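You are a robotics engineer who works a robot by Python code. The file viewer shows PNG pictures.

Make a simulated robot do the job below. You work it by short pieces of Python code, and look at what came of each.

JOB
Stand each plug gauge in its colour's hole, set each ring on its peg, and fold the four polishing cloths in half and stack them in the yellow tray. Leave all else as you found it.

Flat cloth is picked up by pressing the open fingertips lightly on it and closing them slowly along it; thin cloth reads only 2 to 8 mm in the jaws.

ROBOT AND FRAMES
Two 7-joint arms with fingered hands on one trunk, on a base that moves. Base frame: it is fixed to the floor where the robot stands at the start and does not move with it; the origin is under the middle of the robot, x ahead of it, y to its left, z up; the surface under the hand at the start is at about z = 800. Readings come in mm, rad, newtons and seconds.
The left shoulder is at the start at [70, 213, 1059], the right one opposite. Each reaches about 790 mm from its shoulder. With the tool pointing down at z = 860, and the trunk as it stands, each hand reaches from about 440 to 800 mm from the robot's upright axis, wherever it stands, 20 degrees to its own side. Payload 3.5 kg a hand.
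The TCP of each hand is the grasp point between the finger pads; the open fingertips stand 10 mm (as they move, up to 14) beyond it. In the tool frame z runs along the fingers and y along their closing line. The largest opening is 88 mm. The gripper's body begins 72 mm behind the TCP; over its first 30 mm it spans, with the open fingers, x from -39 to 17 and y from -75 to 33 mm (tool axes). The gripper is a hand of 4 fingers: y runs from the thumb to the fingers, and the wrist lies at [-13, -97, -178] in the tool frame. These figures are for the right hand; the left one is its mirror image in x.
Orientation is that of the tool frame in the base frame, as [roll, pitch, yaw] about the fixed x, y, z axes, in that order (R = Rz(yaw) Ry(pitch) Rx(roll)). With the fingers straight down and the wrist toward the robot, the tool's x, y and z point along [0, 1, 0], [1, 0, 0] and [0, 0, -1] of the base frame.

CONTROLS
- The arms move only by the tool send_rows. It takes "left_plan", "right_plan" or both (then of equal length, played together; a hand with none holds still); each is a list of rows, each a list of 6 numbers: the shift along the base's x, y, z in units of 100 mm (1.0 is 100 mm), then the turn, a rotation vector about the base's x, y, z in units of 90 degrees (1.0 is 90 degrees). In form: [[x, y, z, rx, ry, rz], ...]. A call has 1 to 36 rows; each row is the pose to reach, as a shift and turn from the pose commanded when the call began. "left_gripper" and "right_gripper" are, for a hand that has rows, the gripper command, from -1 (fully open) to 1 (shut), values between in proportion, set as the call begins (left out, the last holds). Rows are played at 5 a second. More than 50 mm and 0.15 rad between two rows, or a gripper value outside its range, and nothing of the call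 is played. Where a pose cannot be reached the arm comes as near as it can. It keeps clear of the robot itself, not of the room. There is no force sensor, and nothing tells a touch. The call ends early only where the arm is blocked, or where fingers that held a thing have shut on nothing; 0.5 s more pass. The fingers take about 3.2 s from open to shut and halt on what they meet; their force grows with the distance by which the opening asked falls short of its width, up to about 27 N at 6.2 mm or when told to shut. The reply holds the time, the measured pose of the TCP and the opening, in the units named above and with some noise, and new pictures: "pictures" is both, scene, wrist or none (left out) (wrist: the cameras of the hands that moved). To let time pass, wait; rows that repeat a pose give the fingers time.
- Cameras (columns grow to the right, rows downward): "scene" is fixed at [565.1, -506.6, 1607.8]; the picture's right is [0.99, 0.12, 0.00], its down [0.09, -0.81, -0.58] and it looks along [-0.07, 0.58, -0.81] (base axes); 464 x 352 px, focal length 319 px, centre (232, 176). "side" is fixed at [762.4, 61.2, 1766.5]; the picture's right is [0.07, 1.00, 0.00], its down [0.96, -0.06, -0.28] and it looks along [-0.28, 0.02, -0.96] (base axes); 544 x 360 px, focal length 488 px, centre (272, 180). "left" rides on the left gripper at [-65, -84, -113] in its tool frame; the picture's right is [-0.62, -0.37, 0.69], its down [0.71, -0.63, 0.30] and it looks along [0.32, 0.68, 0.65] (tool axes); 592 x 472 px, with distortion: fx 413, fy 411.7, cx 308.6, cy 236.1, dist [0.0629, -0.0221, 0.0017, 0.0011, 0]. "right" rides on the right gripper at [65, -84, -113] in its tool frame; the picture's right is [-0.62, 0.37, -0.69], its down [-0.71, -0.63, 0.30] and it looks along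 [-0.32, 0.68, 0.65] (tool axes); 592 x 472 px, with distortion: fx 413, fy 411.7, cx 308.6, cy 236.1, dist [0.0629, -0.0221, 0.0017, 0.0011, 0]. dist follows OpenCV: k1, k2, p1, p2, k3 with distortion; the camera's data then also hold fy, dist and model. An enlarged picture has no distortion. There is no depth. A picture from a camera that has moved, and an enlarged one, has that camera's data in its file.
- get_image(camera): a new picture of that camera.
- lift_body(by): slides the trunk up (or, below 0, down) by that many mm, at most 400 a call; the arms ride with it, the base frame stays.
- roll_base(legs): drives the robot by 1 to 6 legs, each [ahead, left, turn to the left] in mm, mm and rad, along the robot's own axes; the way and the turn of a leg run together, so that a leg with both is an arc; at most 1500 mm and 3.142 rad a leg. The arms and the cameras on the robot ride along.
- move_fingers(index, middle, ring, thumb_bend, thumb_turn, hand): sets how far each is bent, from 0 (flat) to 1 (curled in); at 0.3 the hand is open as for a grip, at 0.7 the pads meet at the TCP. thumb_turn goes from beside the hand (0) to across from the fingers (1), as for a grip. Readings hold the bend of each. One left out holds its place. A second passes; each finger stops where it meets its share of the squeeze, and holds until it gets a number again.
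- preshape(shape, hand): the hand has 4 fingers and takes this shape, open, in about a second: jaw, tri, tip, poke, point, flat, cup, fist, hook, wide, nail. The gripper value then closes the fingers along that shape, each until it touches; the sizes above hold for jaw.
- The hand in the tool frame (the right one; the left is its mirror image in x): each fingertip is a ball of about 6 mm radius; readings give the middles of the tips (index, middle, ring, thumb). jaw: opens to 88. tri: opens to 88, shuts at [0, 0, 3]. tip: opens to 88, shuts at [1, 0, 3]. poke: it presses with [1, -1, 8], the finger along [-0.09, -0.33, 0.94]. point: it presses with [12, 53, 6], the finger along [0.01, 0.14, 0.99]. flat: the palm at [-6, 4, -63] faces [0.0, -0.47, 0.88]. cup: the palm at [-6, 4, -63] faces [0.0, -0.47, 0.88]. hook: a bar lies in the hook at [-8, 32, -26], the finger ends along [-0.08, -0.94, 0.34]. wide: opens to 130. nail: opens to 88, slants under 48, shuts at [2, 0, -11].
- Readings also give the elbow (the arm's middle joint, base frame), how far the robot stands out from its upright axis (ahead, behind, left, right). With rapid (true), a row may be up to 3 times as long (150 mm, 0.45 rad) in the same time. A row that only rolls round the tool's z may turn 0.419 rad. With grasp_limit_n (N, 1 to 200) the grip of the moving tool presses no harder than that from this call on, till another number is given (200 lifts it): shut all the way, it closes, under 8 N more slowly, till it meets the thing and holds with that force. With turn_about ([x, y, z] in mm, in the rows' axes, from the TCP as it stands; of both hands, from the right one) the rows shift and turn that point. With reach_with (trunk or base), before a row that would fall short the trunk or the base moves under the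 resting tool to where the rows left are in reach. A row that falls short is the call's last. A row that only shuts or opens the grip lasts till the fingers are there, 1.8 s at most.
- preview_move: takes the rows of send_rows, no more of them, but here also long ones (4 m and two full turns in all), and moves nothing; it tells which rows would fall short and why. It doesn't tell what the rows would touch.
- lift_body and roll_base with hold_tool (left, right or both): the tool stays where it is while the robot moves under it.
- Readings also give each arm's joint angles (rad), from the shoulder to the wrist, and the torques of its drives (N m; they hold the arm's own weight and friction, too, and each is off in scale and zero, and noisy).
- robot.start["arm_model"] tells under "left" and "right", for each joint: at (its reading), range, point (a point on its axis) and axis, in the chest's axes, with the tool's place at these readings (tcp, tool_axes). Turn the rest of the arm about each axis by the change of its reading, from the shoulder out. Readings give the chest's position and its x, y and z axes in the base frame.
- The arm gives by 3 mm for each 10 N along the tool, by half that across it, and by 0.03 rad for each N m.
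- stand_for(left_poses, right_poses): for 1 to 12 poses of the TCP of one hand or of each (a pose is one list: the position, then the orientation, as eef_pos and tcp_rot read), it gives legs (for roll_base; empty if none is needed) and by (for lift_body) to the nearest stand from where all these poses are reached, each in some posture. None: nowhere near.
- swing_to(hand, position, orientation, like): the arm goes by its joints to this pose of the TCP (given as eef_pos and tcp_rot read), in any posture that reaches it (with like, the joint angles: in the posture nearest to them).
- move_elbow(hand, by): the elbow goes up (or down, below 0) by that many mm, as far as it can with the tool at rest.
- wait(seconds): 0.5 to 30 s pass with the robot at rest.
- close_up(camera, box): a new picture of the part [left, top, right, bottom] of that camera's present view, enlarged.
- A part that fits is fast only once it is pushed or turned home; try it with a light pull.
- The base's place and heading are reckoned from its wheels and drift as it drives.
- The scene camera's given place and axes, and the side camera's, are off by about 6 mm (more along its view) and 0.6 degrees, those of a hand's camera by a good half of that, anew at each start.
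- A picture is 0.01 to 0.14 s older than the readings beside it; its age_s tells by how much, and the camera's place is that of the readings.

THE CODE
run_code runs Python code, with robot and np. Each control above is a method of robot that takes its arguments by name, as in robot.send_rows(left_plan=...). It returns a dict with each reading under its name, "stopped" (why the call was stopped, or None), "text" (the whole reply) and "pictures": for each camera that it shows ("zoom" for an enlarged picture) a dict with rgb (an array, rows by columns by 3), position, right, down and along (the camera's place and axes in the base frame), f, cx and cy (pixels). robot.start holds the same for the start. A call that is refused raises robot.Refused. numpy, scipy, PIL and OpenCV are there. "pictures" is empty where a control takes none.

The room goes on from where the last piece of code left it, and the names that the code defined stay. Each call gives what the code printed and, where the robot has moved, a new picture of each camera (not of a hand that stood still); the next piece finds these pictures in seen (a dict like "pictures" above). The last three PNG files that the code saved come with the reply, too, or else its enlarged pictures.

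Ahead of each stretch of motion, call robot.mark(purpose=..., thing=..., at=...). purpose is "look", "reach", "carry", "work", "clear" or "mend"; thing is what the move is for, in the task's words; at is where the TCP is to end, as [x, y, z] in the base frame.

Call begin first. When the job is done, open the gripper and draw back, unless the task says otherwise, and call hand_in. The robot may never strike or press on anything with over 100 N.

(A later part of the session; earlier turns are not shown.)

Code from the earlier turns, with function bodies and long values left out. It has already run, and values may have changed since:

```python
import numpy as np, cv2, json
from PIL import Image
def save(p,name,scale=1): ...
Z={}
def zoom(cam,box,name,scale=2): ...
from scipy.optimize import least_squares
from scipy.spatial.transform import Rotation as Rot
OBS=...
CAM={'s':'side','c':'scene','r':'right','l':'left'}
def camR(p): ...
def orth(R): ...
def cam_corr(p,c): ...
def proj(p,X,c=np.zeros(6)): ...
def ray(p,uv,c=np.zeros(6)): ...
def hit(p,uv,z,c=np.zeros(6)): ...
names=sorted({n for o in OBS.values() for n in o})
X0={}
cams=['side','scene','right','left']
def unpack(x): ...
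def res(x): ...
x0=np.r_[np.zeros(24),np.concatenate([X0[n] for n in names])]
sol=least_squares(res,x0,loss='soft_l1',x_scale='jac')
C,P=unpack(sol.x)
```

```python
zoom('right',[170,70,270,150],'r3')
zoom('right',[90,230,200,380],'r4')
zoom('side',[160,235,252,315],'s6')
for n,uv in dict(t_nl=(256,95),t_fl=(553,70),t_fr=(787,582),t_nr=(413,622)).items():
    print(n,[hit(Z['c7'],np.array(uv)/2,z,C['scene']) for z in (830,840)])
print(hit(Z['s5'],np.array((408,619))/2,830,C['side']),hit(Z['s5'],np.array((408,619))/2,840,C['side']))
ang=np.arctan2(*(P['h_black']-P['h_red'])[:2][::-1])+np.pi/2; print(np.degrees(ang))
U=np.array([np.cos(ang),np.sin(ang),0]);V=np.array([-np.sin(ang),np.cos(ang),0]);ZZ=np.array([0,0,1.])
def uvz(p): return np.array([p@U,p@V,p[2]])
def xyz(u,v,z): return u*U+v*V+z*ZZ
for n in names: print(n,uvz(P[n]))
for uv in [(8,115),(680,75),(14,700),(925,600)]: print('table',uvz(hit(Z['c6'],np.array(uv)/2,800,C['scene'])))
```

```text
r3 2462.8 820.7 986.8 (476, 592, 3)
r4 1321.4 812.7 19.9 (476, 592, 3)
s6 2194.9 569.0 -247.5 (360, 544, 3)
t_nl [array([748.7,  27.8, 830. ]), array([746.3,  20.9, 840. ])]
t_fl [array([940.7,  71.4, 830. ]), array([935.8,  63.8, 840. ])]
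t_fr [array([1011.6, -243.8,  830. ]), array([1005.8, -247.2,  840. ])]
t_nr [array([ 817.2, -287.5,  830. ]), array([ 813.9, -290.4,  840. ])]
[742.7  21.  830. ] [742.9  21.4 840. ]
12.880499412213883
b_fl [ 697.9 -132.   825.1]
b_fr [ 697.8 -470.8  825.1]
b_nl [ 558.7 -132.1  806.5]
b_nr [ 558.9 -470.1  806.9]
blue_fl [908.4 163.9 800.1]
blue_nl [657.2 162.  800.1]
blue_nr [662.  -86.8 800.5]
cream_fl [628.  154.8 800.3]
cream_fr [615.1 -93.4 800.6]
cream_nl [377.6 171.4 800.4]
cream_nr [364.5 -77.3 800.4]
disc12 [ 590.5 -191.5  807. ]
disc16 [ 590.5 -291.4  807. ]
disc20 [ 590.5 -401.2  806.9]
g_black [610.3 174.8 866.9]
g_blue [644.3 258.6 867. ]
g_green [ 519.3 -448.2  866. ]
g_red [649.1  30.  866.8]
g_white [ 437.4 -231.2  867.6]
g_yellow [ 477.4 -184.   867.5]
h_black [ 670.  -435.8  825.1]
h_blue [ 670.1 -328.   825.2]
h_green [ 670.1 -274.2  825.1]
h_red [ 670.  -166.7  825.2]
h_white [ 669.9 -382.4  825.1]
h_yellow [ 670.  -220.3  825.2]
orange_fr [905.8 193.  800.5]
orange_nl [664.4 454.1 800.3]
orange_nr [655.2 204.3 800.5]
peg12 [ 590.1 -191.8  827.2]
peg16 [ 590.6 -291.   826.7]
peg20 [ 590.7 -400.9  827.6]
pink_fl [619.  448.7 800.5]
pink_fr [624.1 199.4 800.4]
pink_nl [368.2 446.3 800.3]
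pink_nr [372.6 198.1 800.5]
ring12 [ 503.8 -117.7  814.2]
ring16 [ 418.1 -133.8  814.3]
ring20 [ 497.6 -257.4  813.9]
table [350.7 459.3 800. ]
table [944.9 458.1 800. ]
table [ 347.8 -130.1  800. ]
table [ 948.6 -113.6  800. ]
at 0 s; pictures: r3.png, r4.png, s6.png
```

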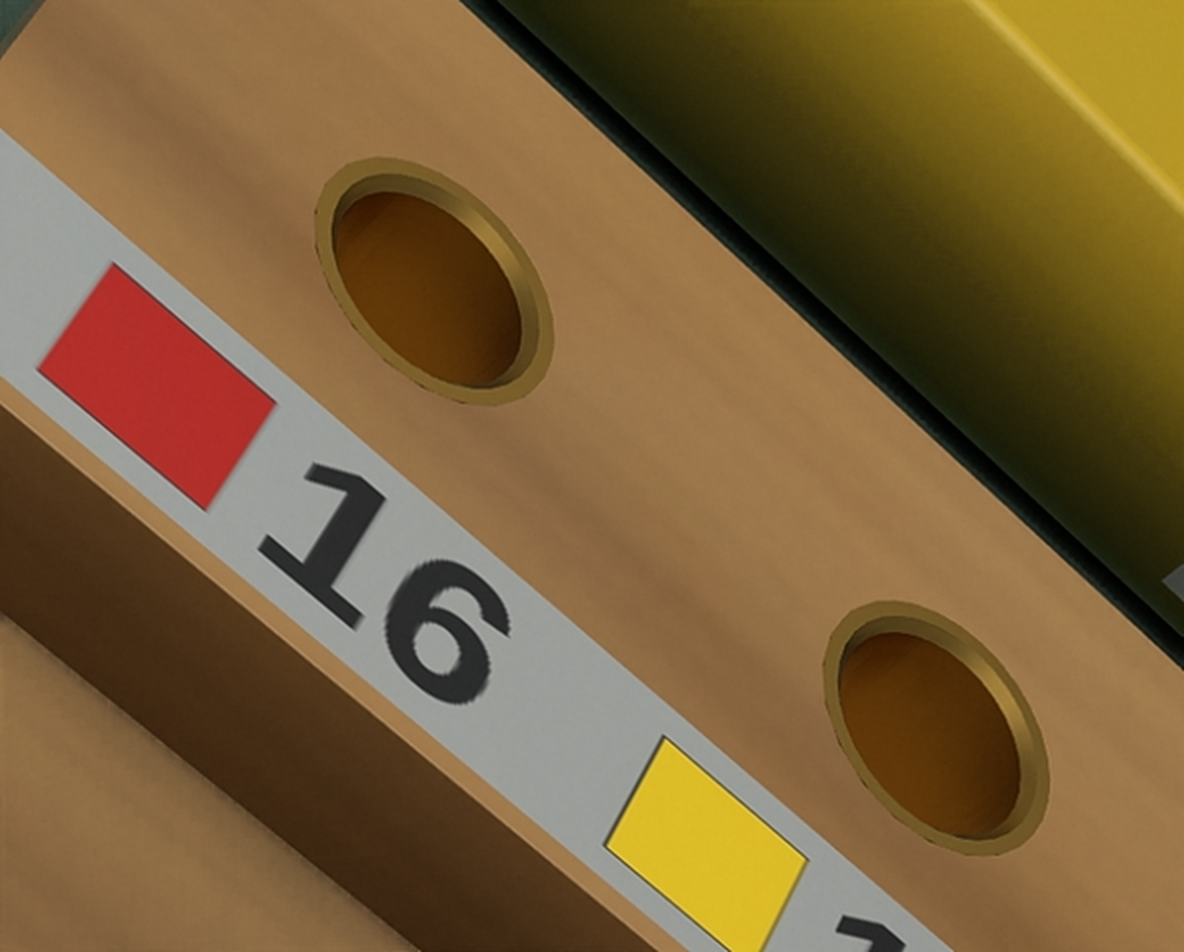

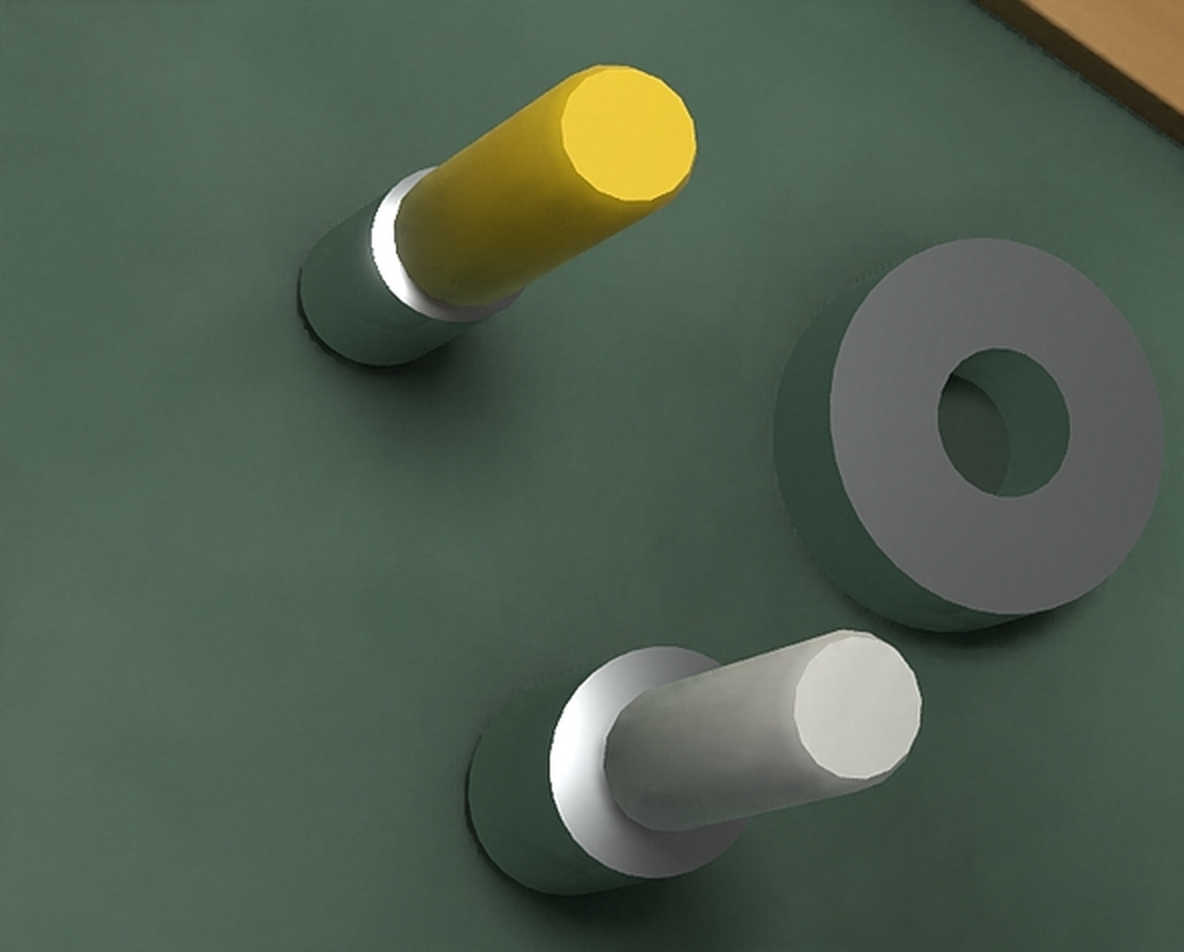

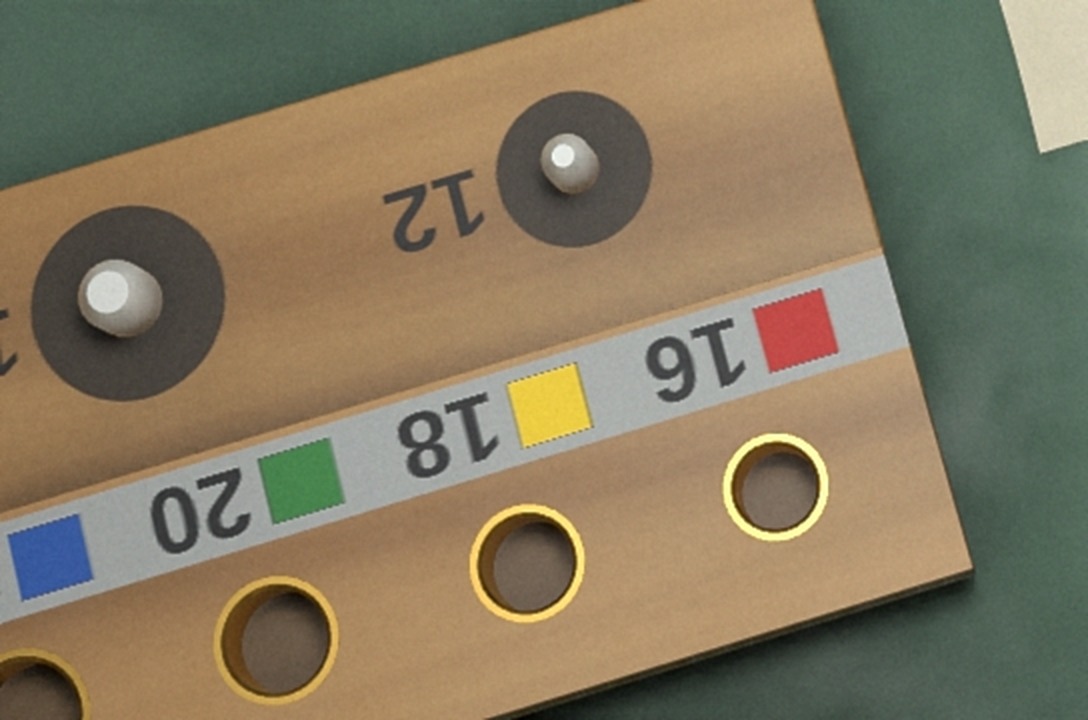

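```python
zoom('side',[0,0,330,220],'s7')
zoom('scene',[0,150,266,352],'c8')
zoom('scene',[0,0,266,202],'c9')
for n in ('s7','c8'):
    im=Z[n]['rgb'].astype(float)/255
    save((im**0.55*255),n+'.png',2)
```

```text
s7 798.1 445.1 294.5 (360, 544, 3)
c8 556.5 404.3 45.3 (352, 464, 3)
c9 556.5 404.3 306.7 (352, 464, 3)
at 0 s; pictures: c9.png, s7.png, c8.png
```

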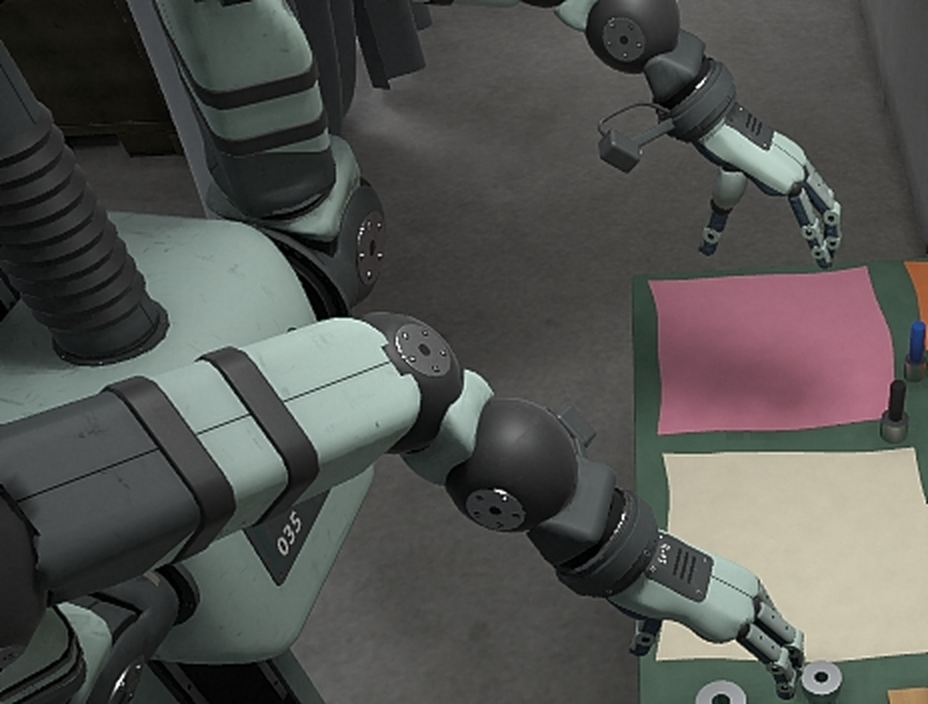

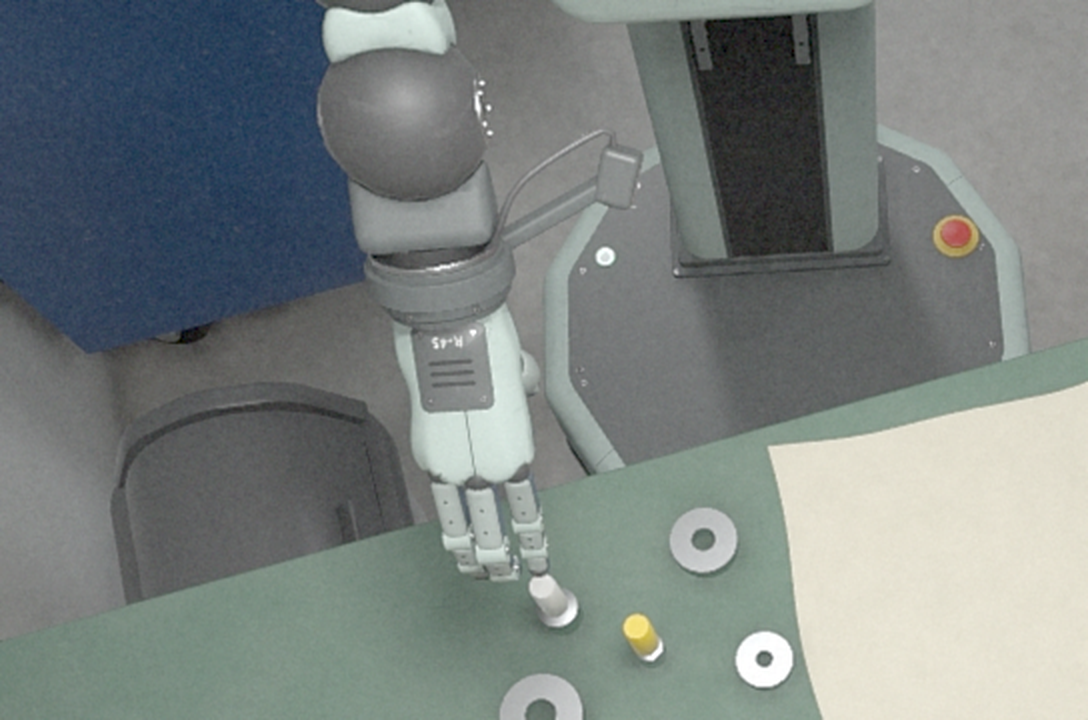

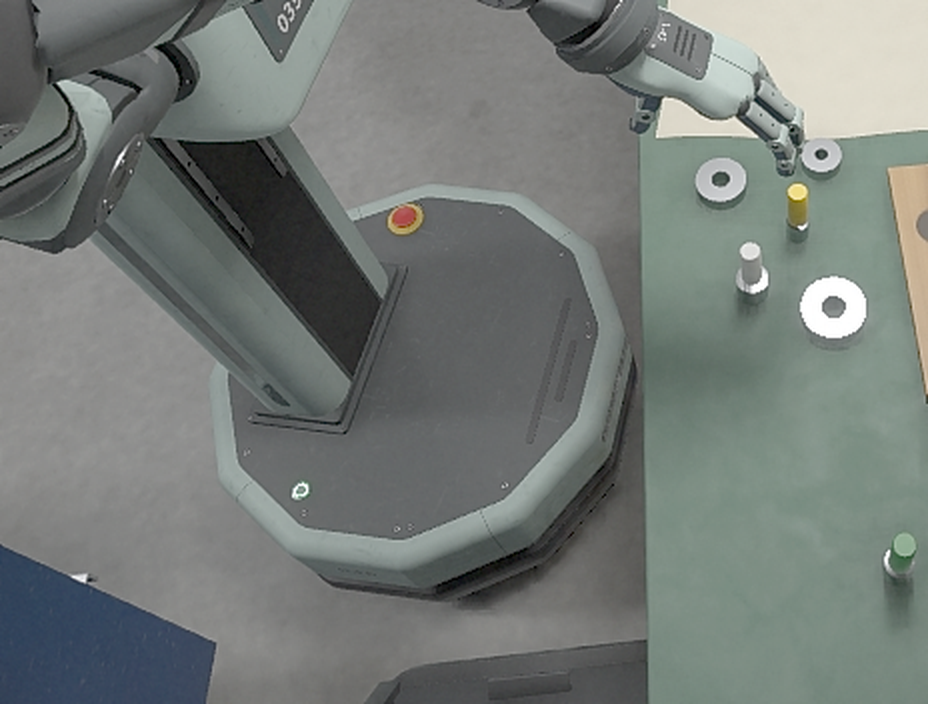

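```python
def tri(*obs):
    A=np.zeros((3,3));b=np.zeros(3);rs=[]
    for o,d in obs:
        M=np.eye(3)-np.outer(d,d);A+=M;b+=M@o
    X=np.linalg.solve(A,b)
    return X,[round(float(np.linalg.norm(np.cross(X-o,d))),1) for o,d in obs]
def R2(im,uv): return ray(Z[im],np.array(uv)/2,C[CAM[im[0]]])
X,e=tri(R2('s7',(365,402)),R2('c8',(400,674)));print('bin',X,uvz(X),e)
for uv in [(400,674),(647,640)]: print(hit(Z['c8'],np.array(uv)/2,X[2],C['scene']))
for uv in [(365,402),(412,520),(270,383),(125,430),(125,600)]: print(hit(Z['s7'],np.array(uv)/2,X[2],C['side']))
print('estop',tri(R2('s7',(955,232)),R2('c8',(404,216))))
print('led',tri(R2('s7',(605,256)),R2('c8',(301,490))))
for uv in [(545,300),(590,470),(1025,300),(545,380)]: print('base',hit(Z['s7'],np.array(uv)/2,250,C['side']))
for uv in [(630,350),(400,565),(590,240),(530,520)]: print('base',hit(Z['c8'],np.array(uv)/2,250,C['scene']))
for z in (100,500,800,900): print('cart',z,hit(Z['c8'],np.array((216,643))/2,z,C['scene']),hit(Z['c8'],np.array((0,545))/2,z,C['scene']),hit(Z['s7'],np.array((88,353))/2,z,C['side']),hit(Z['s7'],np.array((365,282))/2,z,C['side']))
print('camR',tri(R2('s7',(620,175)),R2('c9',(578,425))))
print('trunk low corner',tri(R2('s7',(580,18)),R2('c8',(285,130))))
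```

```text
bin [ 158.1 -380.2  424. ] [  69.4 -405.9  424. ] [6.1, 6.1]
[ 164.4 -381.9  424. ]
[ 390.5 -324.7  424. ]
[ 151.6 -379.4  424. ]
[ 268.4 -334.7  424. ]
[ 126.8 -466.4  424. ]
[ 164.2 -595.4  424. ]
[ 325.5 -584.4  424. ]
estop (array([-75.4, 183.4, 259.9]), [0.3, 0.3])
led (array([ -77.6, -187.3,  249.9]), [0.2, 0.2])
base [ -30.7 -250.9  250. ]
base [ 163.  -206.6  250. ]
base [  3.9 250.9 250. ]
base [  60.6 -251.5  250. ]
base [273.2  33.8 250. ]
base [  67.8 -254.6  250. ]
base [184.6 183.6 250. ]
base [ 202.2 -187.8  250. ]
cart 100 [-180.4 -340.7  100. ] [-504.6 -265.1  100. ] [ -78.2 -802.1  100. ] [-146.5 -489.1  100. ]
cart 500 [  17.9 -386.2  500. ] [-220.1 -330.7  500. ] [ 123.6 -595.3  500. ] [  71.7 -357.5  500. ]
cart 800 [ 166.5 -420.2  800. ] [  -6.7 -379.8  800. ] [ 274.9 -440.1  800. ] [ 235.3 -258.7  800. ]
cart 900 [ 216.1 -431.6  900. ] [  64.4 -396.2  900. ] [ 325.3 -388.4  900. ] [ 289.8 -225.8  900. ]
camR (array([ 366.6,  -37.9, 1123.2]), [1.1, 1.1])
trunk low corner (array([121.2, -92.7, 910.5]), [0.2, 0.2])
at 0 s; pictures: none, as the robot has not moved
```

```python
S=dict(robot.start)
AM=robot.start['arm_model']
def Rtool(rot): return Rot.from_euler('xyz',rot).as_matrix()
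def fk(h,q):
    m=AM[h]; R=np.eye(3); t=np.zeros(3); pts=[]
    for i in range(7):
        a=np.array(m['axis'][i]);a/=np.linalg.norm(a);p=np.array(m['point'][i])
        pts.append(R@p+t)
        Ri=Rot.from_rotvec(a*(q[i]-m['at'][i])).as_matrix()
        t=R@(p-Ri@p)+t;R=R@Ri
    return R@np.array(m['tcp'])+t,R@orth(np.array(m['tool_axes']).T),np.array(pts)
R0=np.array([[0,1,0],[1,0,0],[0,0,-1.]]).T
def Rz(d): return Rot.from_euler('z',d,degrees=True).as_matrix()
def Rt(yaw,pitch=0,roll=0):
    # yaw about base z (deg), pitch>0: fingers tilt forward; roll about tool y
    return Rz(yaw)@Rot.from_euler('y',-pitch,degrees=True).as_matrix()@Rot.from_euler('x',roll,degrees=True).as_matrix()@R0
def ik(h,p,R,base=(0,0,0),lift=0,q0=None):
    B=Rz(base[2]); pc=B.T@(np.array(p)-np.array([base[0],base[1],0]))-np.array([4.5,0,1057+lift]); Rc=B.T@R
    rg=np.array(AM[h]['range']); q0=np.array(AM[h]['at'] if q0 is None else q0)
    q0=np.clip(q0,rg[:,0]+.021,rg[:,1]-.021)
    def f(q):
        t,Rq,_=fk(h,q); return np.r_[t-pc,200*Rot.from_matrix(Rq@Rc.T).as_rotvec(),0.5*(q-q0)]
    s=least_squares(f,q0,bounds=(rg[:,0]+.02,rg[:,1]-.02),max_nfev=60)
    return np.linalg.norm(s.fun[:6]),s.x
def overlay(p,name,pts=(),lines=(),scale=2,c=np.zeros(6),gamma=1):
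    im=(np.asarray(p['rgb'])/255.)**gamma*255
    im=cv2.resize(im.astype(np.uint8),None,fx=scale,fy=scale,interpolation=cv2.INTER_CUBIC).copy()
    for L in lines:
        uv=proj(p,np.array(L),c)*scale-0.5
        for a in uv: cv2.circle(im,(int(a[0]*16),int(a[1]*16)),16,(255,0,255),-1,cv2.LINE_AA,4)
    for X in pts:
        uv=proj(p,np.array(X),c)*scale-0.5
        cv2.drawMarker(im,(int(round(uv[0])),int(round(uv[1]))),(0,255,255),cv2.MARKER_CROSS,12,1)
    Image.fromarray(im).save(name+'.png')
def circ(c,r,n=48,ax=ZZ):
    ax=np.array(ax,float);ax/=np.linalg.norm(ax);a=np.cross(ax,[1,0.01,0]);a/=np.linalg.norm(a);b=np.cross(ax,a)
    t=np.linspace(0,2*np.pi,n,endpoint=False);return np.array(c)+r*(np.outer(np.cos(t),a)+np.outer(np.sin(t),b))
def tips(h,s=None):
    s=s or S; return np.array(s[h+'_eef_pos'])+np.array(s[h+'_fingertips'])@Rtool(s[h+'_tcp_rot']).T
for h,box,nm in (('right',[150,170,400,472],'r5'),('left',[200,170,460,472],'l5')):
    p=zoom(h,box,nm); T=tips(h)
    overlay(p,nm,T,[circ(t,6,40,t-p['position']) for t in T],gamma=0.6)
for h in AM:
    t,R,pts=fk(h,AM[h]['at']);print(pts, np.linalg.norm(pts[3]-pts[1]),np.linalg.norm(pts[5]-pts[3]))
```

```text
r5 659.6 348.8 105.7 (476, 592, 3)
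l5 659.8 262.5 105.8 (476, 592, 3)
[[ 67.5 145.5   0.3]
 [ 67.5 213.    0.3]
 [ 82.  182.   82. ]
 [138.6 127.4 275.1]
 [276.6 283.6 194.4]
 [334.5 284.9 151.1]
 [367.4 284.8 107.1]] 296.47531094511055 280.2838917954437
[[  67.5 -145.3    0.3]
 [  67.5 -212.8    0.3]
 [ 105.9 -249.1   71.4]
 [ 214.3 -312.1  238.1]
 [ 304.6 -120.8  165.8]
 [ 354.4 -120.5  113.4]
 [ 387.4 -120.6   69.4]] 296.5797869039628 268.12060719012254
at 0 s; pictures: r5.png, l5.png
```

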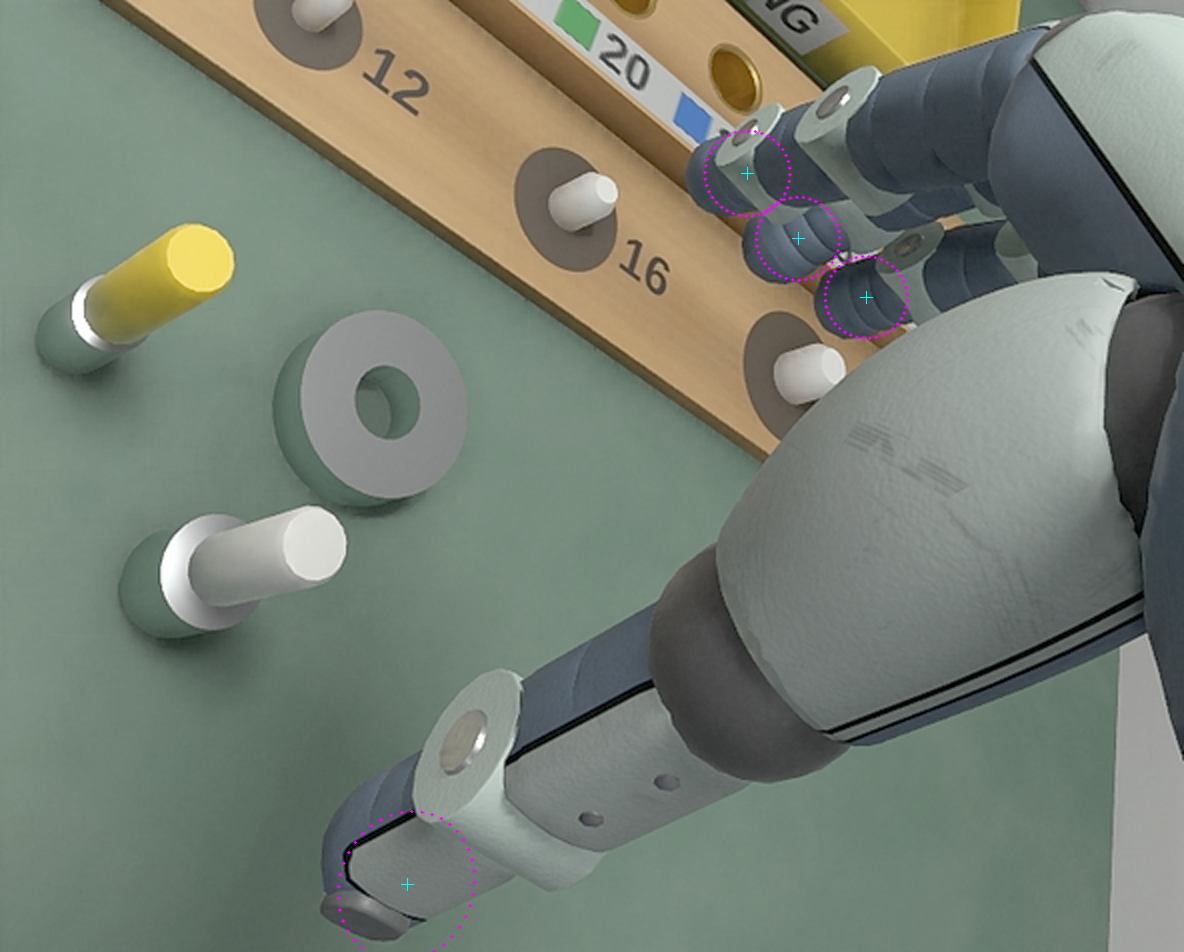

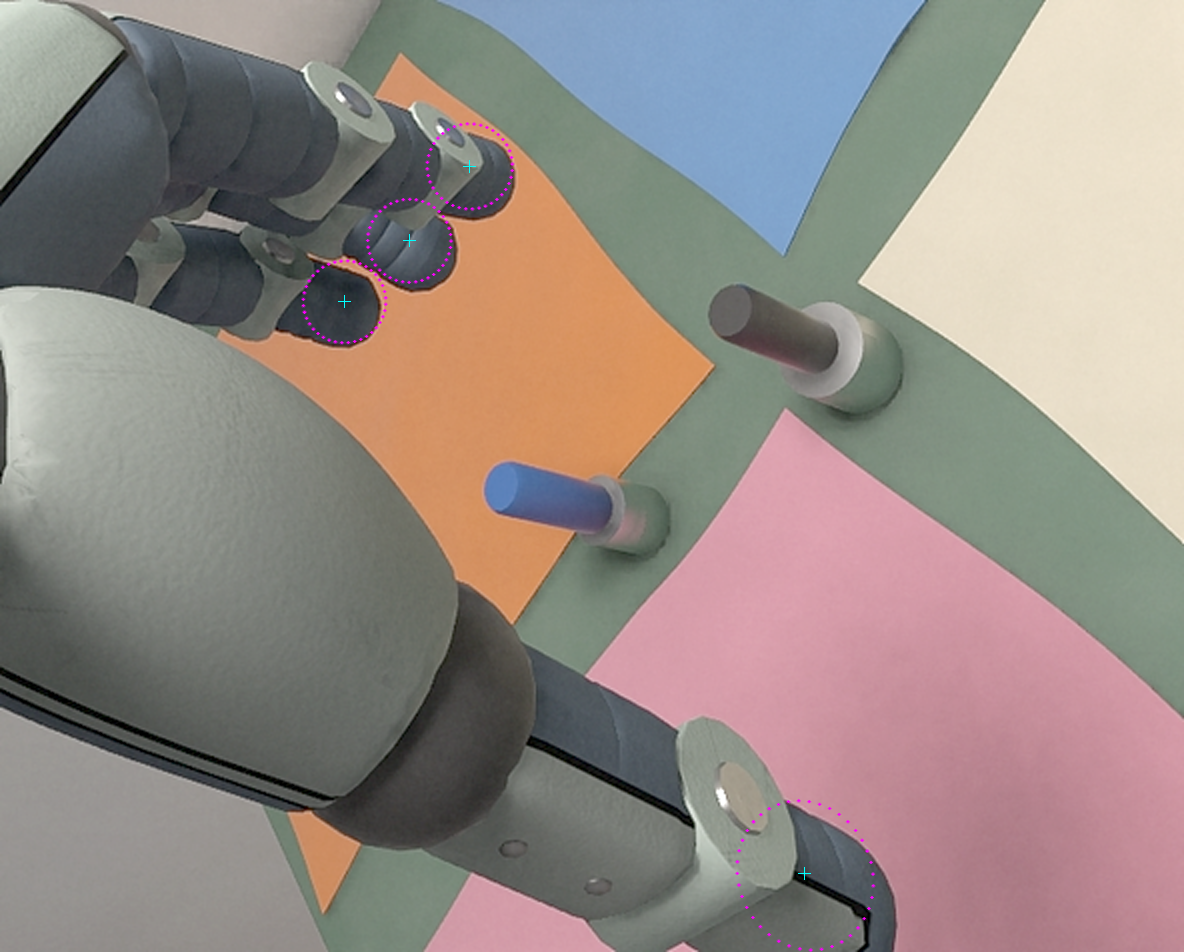

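```python
T=tips('right')
p=zoom('scene',[170,150,250,215],'c10'); overlay(p,'c10',T,[circ(t,6,40,t-p['position']) for t in T],gamma=0.6,c=C['scene'])
p=zoom('side',[110,130,200,190],'s10'); overlay(p,'s10',T,[circ(t,6,40,t-p['position']) for t in T],gamma=0.6,c=C['side'])
T=tips('left')
p=zoom('scene',[185,30,265,95],'c11'); overlay(p,'c11',T,[circ(t,6,40,t-p['position']) for t in T],gamma=0.6,c=C['scene'])
def scan(h,n,z,yaws,base=(0,0,0),lift=0,pitch=0):
    p=np.r_[P[n][:2],z] if isinstance(n,str) else np.r_[n[:2],z]
    return ' '.join('%d:%.0f'%(y,ik(h,p,Rt(y,pitch),base,lift)[0]) for y in yaws)
for n in ['g_yellow','g_white','g_green','h_yellow','h_white','h_green','g_red','h_red','h_blue','h_black','g_black']:
    print('R',n,scan('right',n,880 if n[0]=='h' else 852,(-30,-15,0,13,30,45,60)))
for n in ['ring12','ring16','ring20','peg12','peg16','peg20']:
    print('R',n,scan('right',n,815,(-30,-15,0,13,30,45,60)))
for n in ['g_red','g_black','g_blue','h_red','h_blue','h_black']:
    print('L',n,scan('left',n,880 if n[0]=='h' else 852,(-60,-45,-30,-15,0,13,30)))
```

```text
c10 1729.4 351.1 140.8 (352, 464, 3)
s10 2926.5 974.0 300.0 (360, 544, 3)
c11 1729.4 269.9 790.6 (352, 464, 3)
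R g_yellow -30:0 -15:0 0:0 13:0 30:0 45:0 60:0
R g_white -30:0 -15:0 0:0 13:0 30:0 45:0 60:0
R g_green -30:0 -15:0 0:0 13:0 30:0 45:0 60:0
R h_yellow -30:3 -15:0 0:0 13:0 30:0 45:0 60:3
R h_white -30:0 -15:0 0:0 13:0 30:1 45:15 60:32
R h_green -30:0 -15:0 0:0 13:0 30:0 45:0 60:9
R g_red -30:54 -15:37 0:23 13:14 30:14 45:10 60:11
R h_red -30:20 -15:0 0:0 13:0 30:0 45:0 60:0
R h_blue -30:0 -15:0 0:0 13:0 30:0 45:3 60:19
R h_black -30:0 -15:0 0:0 13:2 30:15 45:30 60:47
R g_black -30:122 -15:103 0:87 13:73 30:60 45:53 60:53
R ring12 -30:0 -15:0 0:0 13:0 30:0 45:0 60:0
R ring16 -30:0 -15:0 0:0 13:0 30:0 45:0 60:0
R ring20 -30:0 -15:0 0:0 13:0 30:0 45:0 60:0
R peg12 -30:0 -15:0 0:0 13:0 30:0 45:0 60:0
R peg16 -30:0 -15:0 0:0 13:0 30:0 45:0 60:0
R peg20 -30:0 -15:0 0:0 13:0 30:0 45:0 60:0
L g_red -60:0 -45:0 -30:0 -15:0 0:0 13:0 30:0
L g_black -60:0 -45:0 -30:0 -15:0 0:0 13:0 30:0
L g_blue -60:0 -45:0 -30:0 -15:0 0:0 13:0 30:0
L h_red -60:3 -45:0 -30:0 -15:0 0:0 13:8 30:30
L h_blue -60:68 -45:62 -30:63 -15:69 0:67 13:76 30:92
L h_black -60:132 -45:128 -30:126 -15:129 0:137 13:146 30:163
at 0 s; pictures: c10.png, s10.png, c11.png
```

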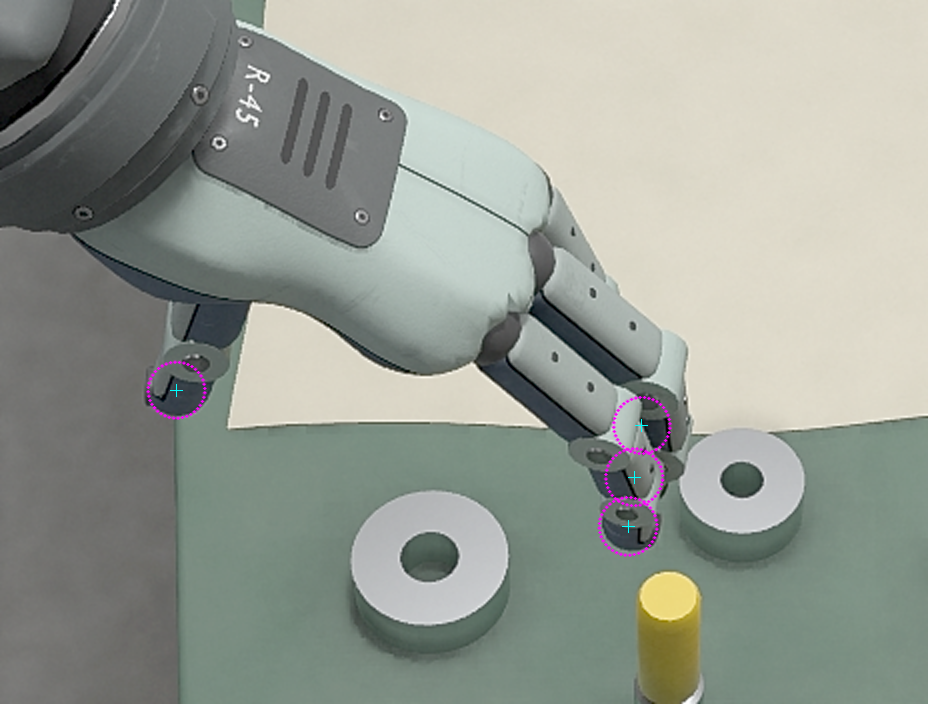

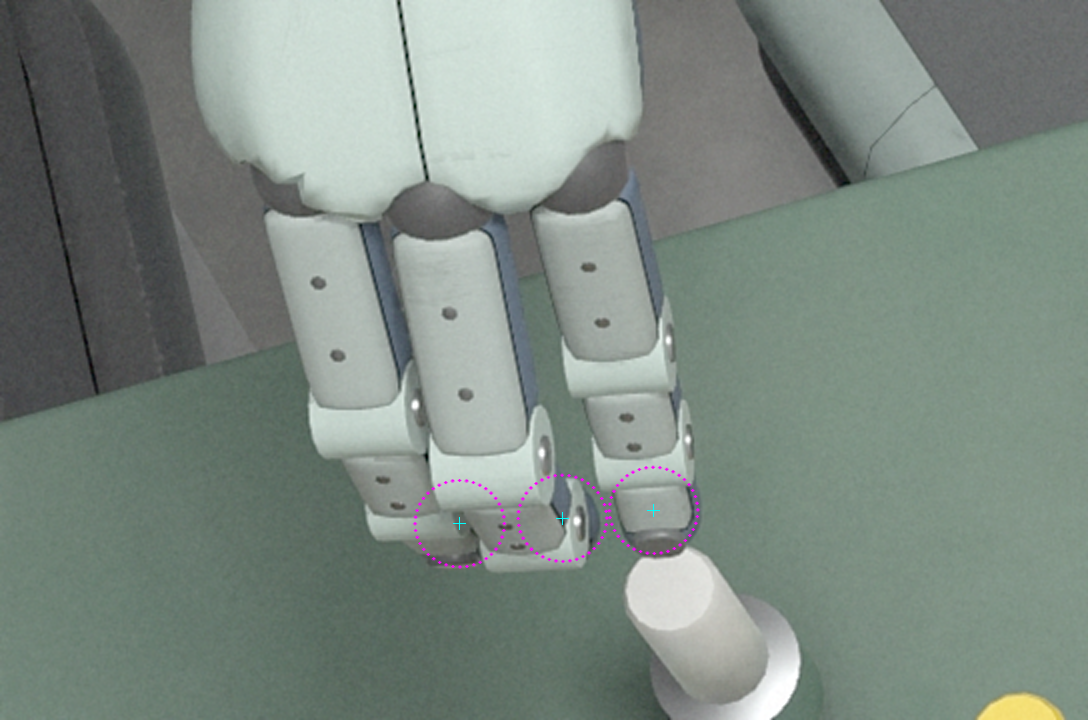

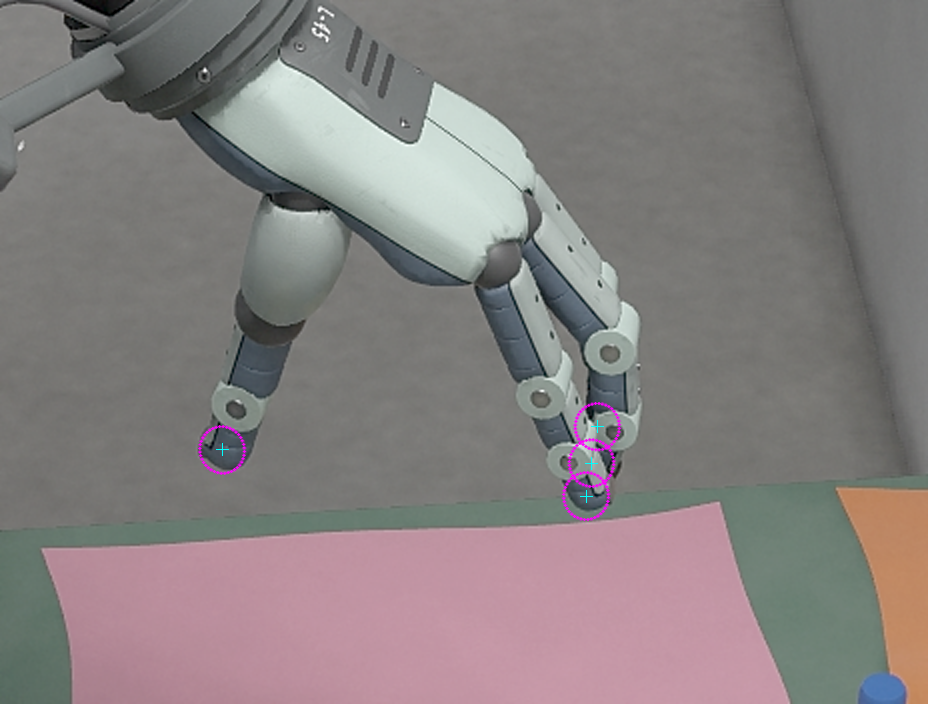

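```python
from scipy.ndimage import map_coordinates, gaussian_filter
def frame(ax):
    ax=np.array(ax,float);ax/=np.linalg.norm(ax);a=np.cross([0,1.,0],ax);a/=np.linalg.norm(a);return a,np.cross(ax,a),ax
def arc(c,r,ax,o,part='all',n=40):
    # points and tangents of a circle; part: all / near (side facing camera) / far
    a,b,ax=frame(ax);d=o-c;t0=np.arctan2(d@b,d@a)
    t={'all':np.linspace(-np.pi,np.pi,n,endpoint=False),'near':np.linspace(-1.4,1.4,n//2),'far':np.pi+np.linspace(-1.4,1.4,n//2),'wide':np.linspace(-2.0,2.0,n*3//4)}[part]+t0
    return c+r*(np.outer(np.cos(t),a)+np.outer(np.sin(t),b)),np.outer(-np.sin(t),a)+np.outer(np.cos(t),b)
def sil(c,r,ax,o,z0,z1,n=8):
    a,b,ax=frame(ax);d=o-c;t0=np.arctan2(d@b,d@a);dt=np.arccos(r/np.hypot(d@a,d@b));X=[]
    for t in(t0+dt,t0-dt):
        X+= [c+r*(np.cos(t)*a+np.sin(t)*b)+ax*z for z in np.linspace(z0,z1,n)]
    return np.array(X),np.tile(ax,(2*n,1))
def cat(L): return np.vstack([l[0] for l in L]),np.vstack([l[1] for l in L])
def edgefit(p,model,x0,prior=None,c=np.zeros(6),ranges=(10,6,4,2.5,2),thr=2.0,mask=None):
    im=(np.asarray(p['rgb'])/255.)**0.7*255; im=np.stack([gaussian_filter(im[...,k],0.7) for k in range(3)],-1)
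    x=np.array(x0,float);x0=x.copy();H,W=im.shape[:2]
    for rg in ranges:
        X,T=model(x);uv=proj(p,X,c);tn=proj(p,X+0.1*T,c)-uv;tn/=np.linalg.norm(tn,axis=1)[:,None];nr=np.c_[-tn[:,1],tn[:,0]]
        s=np.arange(-rg-0.5,rg+0.51,0.25);g=0
        pr=0
        for k in(-1.5,0,1.5):
            q=uv[:,None]+nr[:,None]*s[None,:,None]+tn[:,None]*k-0.5
            pr=pr+np.stack([map_coordinates(im[...,ch],[q[...,1],q[...,0]],order=1,mode='nearest') for ch in range(3)],-1)/3
        g=np.linalg.norm(pr[:,4:]-pr[:,:-4],axis=-1);ss=s[2:-2]
        i=np.argmax(np.sqrt(g)*np.exp(-0.5*(ss/(rg*0.9))**2),1)
        for _ in range(6):
            ar=np.arange(len(i));up=g[ar,np.minimum(i+1,len(ss)-1)]>g[ar,i];dn=g[ar,np.maximum(i-1,0)]>g[ar,i];i=np.clip(i+up.astype(int)-(dn&~up).astype(int),0,len(ss)-1)
        ok=(g[np.arange(len(i)),i]>thr)&(i>0)&(i<len(ss)-1)&(uv[:,0]>3)&(uv[:,0]<W-3)&(uv[:,1]>3)&(uv[:,1]<H-3)
        if mask is not None: ok&=mask(X,uv)
        tg=uv+nr*ss[i][:,None]
        def f(y):
            r=(np.sum((proj(p,model(y)[0],c)-tg)*nr,1))[ok]/max(0.4,rg/5)
            return r if prior is None else np.r_[r,(y-x0)/np.array(prior)]
        so=least_squares(f,x,loss='cauchy',x_scale='jac');x=so.x
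    r=np.sum((proj(p,model(x)[0],c)-tg)*nr,1)[ok]
    return x,(int(ok.sum()),len(ok),round(float(np.median(np.abs(r))),2))
p=Z['r3'];o=cam_corr(p,C['right'])[0]
for n,r in(('h_red',8),('h_yellow',9)):
    m=lambda x: cat([arc(np.r_[x[:2],825.1],x[2],ZZ,o),arc(np.r_[x[:2],825.1],x[3],ZZ,o,'far'),arc(np.r_[x[:2],825.1-x[5]],x[4],ZZ,o,'far')])
    x,q=edgefit(p,m,[*P[n][:2],r+3,r+1.5,r+.5,1.3],c=C['right'],ranges=(4,3,2,2));print(n,x.round(2).tolist(),q)
overlay(p,'r3',lines=[m(x)[0]],c=C['right'])
p=Z['r4'];L=[]
for n,r in(('g_yellow',9),('g_white',12.5)):
    def m(x):
        b=np.r_[x[:2],800.];return cat([arc(b+ZZ*x[2],x[3],ZZ,o),sil(b,x[4],ZZ,o,35,62),arc(b+ZZ*x[5],x[4],ZZ,o,'near'),arc(b+ZZ*x[5],x[6],ZZ,o,'wide'),sil(b,x[6],ZZ,o,3,18),arc(b+ZZ*x[7],x[6],ZZ,o,'near')])
    x,q=edgefit(p,m,[*P[n][:2],67.5,6.8,7.5,22,r,1],c=C['right'],prior=[5]*8);print(n,x.round(2).tolist(),q);L.append(m(x)[0])
m=lambda x: cat([arc(np.r_[x[:2],814.],x[2],ZZ,o),arc(np.r_[x[:2],814.],x[3],ZZ,o),arc(np.r_[x[:2],x[4]],x[2],ZZ,o,'near')])
x,q=edgefit(p,m,[*P['ring20'][:2],25,10,800],c=C['right']);print(x.round(2).tolist(),q);L.append(m(x)[0])
overlay(p,'r4',lines=L,c=C['right'])
```

```text
h_red [690.49, -13.19, 11.0, 9.58, 8.52, 0.97] (79, 80, 0.02)
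h_yellow [702.56, -65.66, 11.98, 10.55, 9.49, 0.96] (79, 80, 0.04)
g_yellow [506.73, -73.17, 67.14, 6.94, 8.99, 22.81, 9.0, 0.78] (124, 142, 0.03)
g_white [478.23, -128.37, 66.99, 6.95, 7.94, 22.88, 12.54, 0.83] (128, 142, 0.24)
[543.02, -140.31, 24.95, 9.88, 799.03] (100, 100, 0.01)
at 0 s; pictures: r3.png, r4.png
```

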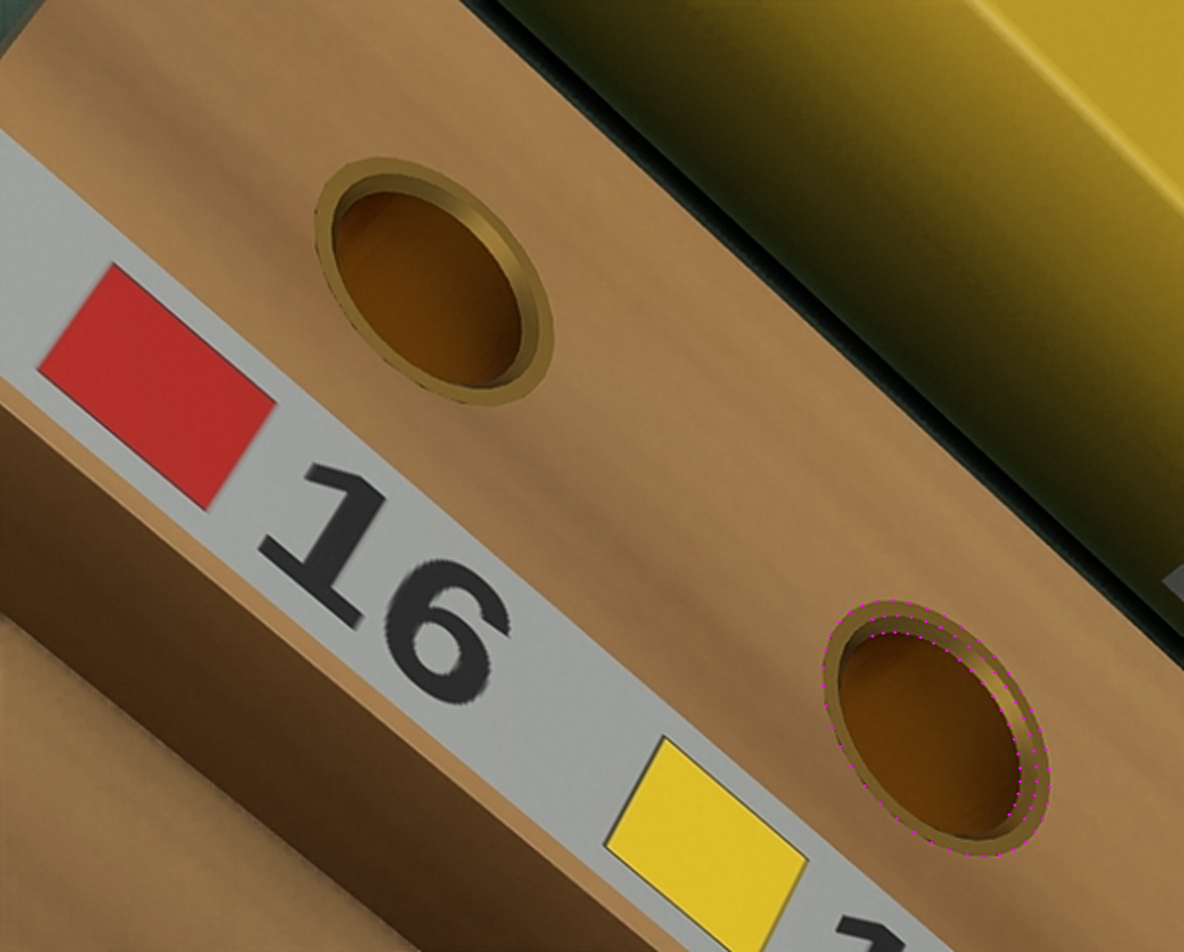

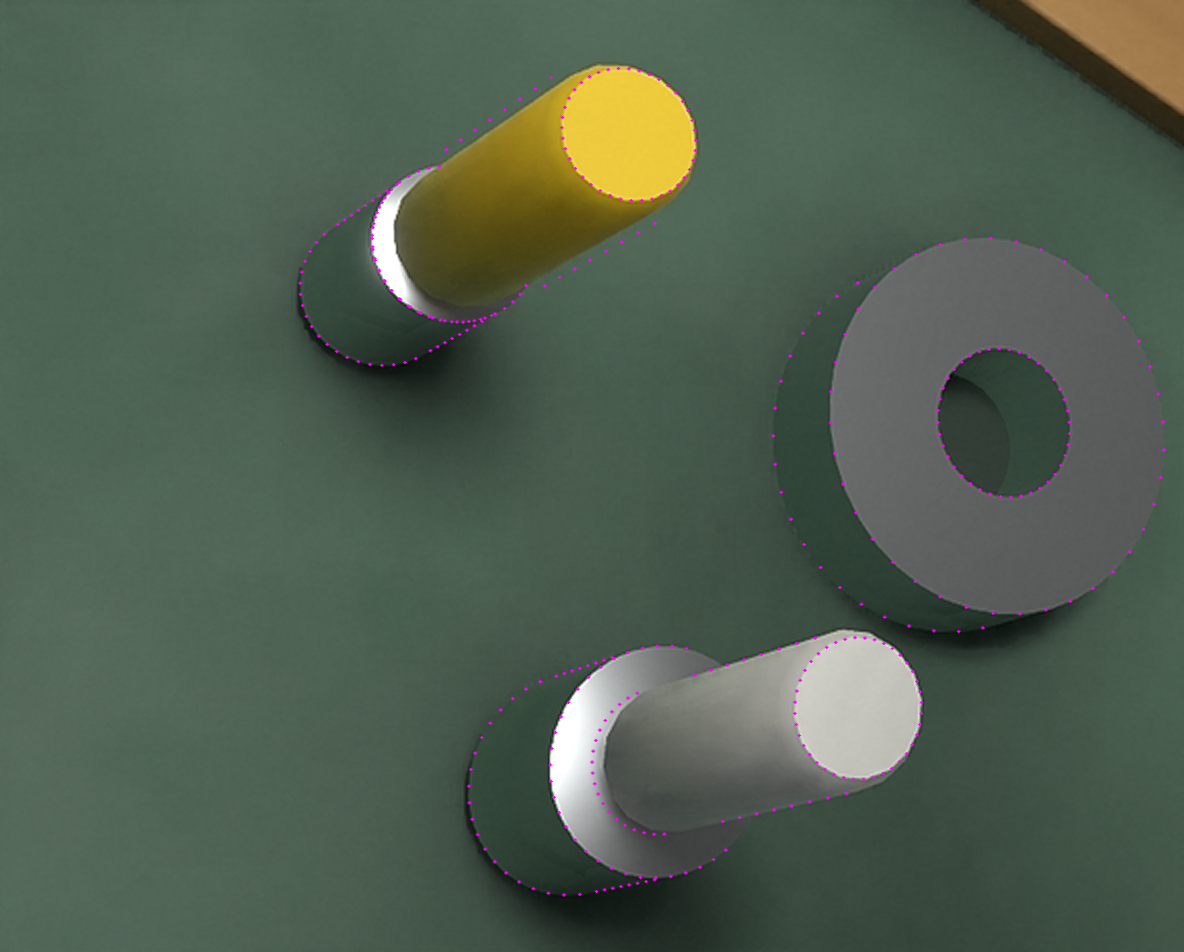

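```python
from scipy.interpolate import PchipInterpolator
CMD={h:(np.array(S[h+'_eef_pos']),Rtool(S[h+'_tcp_rot'])) for h in('left','right')}
def upd(r):
    for k,v in r.items():
        if k not in('pictures','text'): S[k]=v
    return r
def pose(h): return np.array(S[h+'_eef_pos']),Rtool(S[h+'_tcp_rot'])
def resync(*hs):
    for h in hs or('left','right'): CMD[h]=pose(h)
def gv(w): return float(np.clip(1-2*w/88.,-1,1))
def dense(h,wps):
    p0,R0_=CMD[h];K=[np.zeros(6)];R=R0_
    for w in wps:
        if isinstance(w,tuple): p,R=w
        else: p=w
        K.append(np.r_[np.array(p)-p0,Rot.from_matrix(R@R0_.T).as_rotvec()*300])
    K=np.array(K);d=np.maximum(np.linalg.norm(np.diff(K,axis=0),axis=1),1e-3);s=np.r_[0,np.cumsum(d)]
    D=PchipInterpolator(s,K)(np.linspace(0,s[-1],400))
    st=np.maximum(np.linalg.norm(np.diff(D[:,:3],axis=0),axis=1),np.linalg.norm(np.diff(D[:,3:],axis=0),axis=1))
    return D,np.r_[0,np.cumsum(st+1e-9)]
def prof(n):
    k=np.arange(n)+0.5;a=min(2.5,n/2);v=np.minimum(1,np.minimum(k,n-k)/a);return np.cumsum(v)/v.sum()
def mkrows(plans,step=40,n=None):
    Ds={h:dense(h,w) for h,w in plans.items()};L=max(s[-1] for D,s in Ds.values())
    m=n or 1
    while np.max(np.diff(np.r_[0,prof(m)]))*L>step: m+=1
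    out={}
    for h,(D,s) in Ds.items():
        K=np.stack([np.interp(prof(m)*s[-1],s,D[:,i]) for i in range(6)],1)
        out[h]=np.c_[K[:,:3]/100,K[:,3:]/300/(np.pi/2)]
    return out
def report(hs):
    for h in hs:
        p,R=pose(h);print(h,'pos',p,'err',p-CMD[h][0],'rot err',np.degrees(Rot.from_matrix(R@CMD[h][1].T).as_rotvec()),'w',S[h+'_grip_width'],'q',np.round(S[h+'_joint angles'],2).tolist())
def send(rows,lg=None,rg=None,**kw):
    a={h+'_plan':np.asarray(r).tolist() for h,r in rows.items()}
    if lg is not None:a['left_gripper']=gv(lg)
    if rg is not None:a['right_gripper']=gv(rg)
    r=upd(robot.send_rows(**a,**kw))
    for h,k in rows.items():
        k=np.asarray(k)[-1];CMD[h]=(CMD[h][0]+100*k[:3],Rot.from_rotvec(k[3:]*np.pi/2).as_matrix()@CMD[h][1])
    print('t',S['time'],'rows',len(next(iter(rows.values()))),'stopped',r['stopped']);report(rows)
    extra=[l for l in r['text'].split('\n') if l.split(':')[0] not in S]
    if extra: print(extra)
    return r
def go(left=None,right=None,step=40,n=None,**kw):
    return send(mkrows({h:w for h,w in(('left',left),('right',right)) if w is not None},step,n),**kw)
def pv(left=None,right=None,step=40):
    rows=mkrows({h:w for h,w in(('left',left),('right',right)) if w is not None},step)
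    r=robot.preview_move(**{h+'_plan':k.tolist() for h,k in rows.items()});print(r['text'])
def grip(h,w,force=None,n=1):
    kw={'lg' if h=='left' else 'rg':w}
    if force: kw['grasp_limit_n']=force
    r=send({h:np.zeros((n,6))},**kw);print(S[h+'_fingertips'],S[h+'_bend']);return r
G={n:P['g_'+n].copy() for n in('red','yellow','green','blue','white','black')}
RG=dict(red=8,yellow=9,green=10,blue=11,white=12.5,black=14)
R=Rt(10);tgt=np.r_[G['white'][:2],895]+R@np.array([2,0,0])
pv(right=[(tgt,R)])
robot.mark(purpose='reach',thing='white plug gauge',at=[*tgt[:2],851])
upd(robot.preshape(shape='tri',hand='right'));print(S['right_fingertips'],S['right_bend'])
go(right=[(tgt,R)],n=9,rg=38);print(S['right_fingertips'],S['right_bend'])
```

```text
every row is in reach
right fingertips at the last pose, as now bent (base frame): [[524.0, -112.0, 894.0], [527.0, -126.0, 893.0], [530.0, -140.0, 896.0], [427.0, -134.0, 894.0]]
[[6.5, 48.5, 2.2], [-7.1, 49.9, 2.7], [-21.3, -6.3, -43.4], [-0.4, -50.3, 1.3]] [0.31, 0.3, 0.93, 0.3, 0.97]
t 3.9 rows 9 stopped None
right pos [ 476.2 -125.5  896.2] err [-1.4  0.4  1.2] rot err [-0.1 -0.1 -0.2] w 36.5 q [2.42, 0.51, 0.82, 2.19, 0.82, 0.2, -0.19]
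[[7.1, 24.7, 2.4], [-7.1, 25.7, 2.5], [-21.0, -5.5, -46.1], [1.2, -25.3, 2.4]] [0.53, 0.53, 0.95, 0.54, 1.0]
at 4 s; pictures: scene, right, side
```

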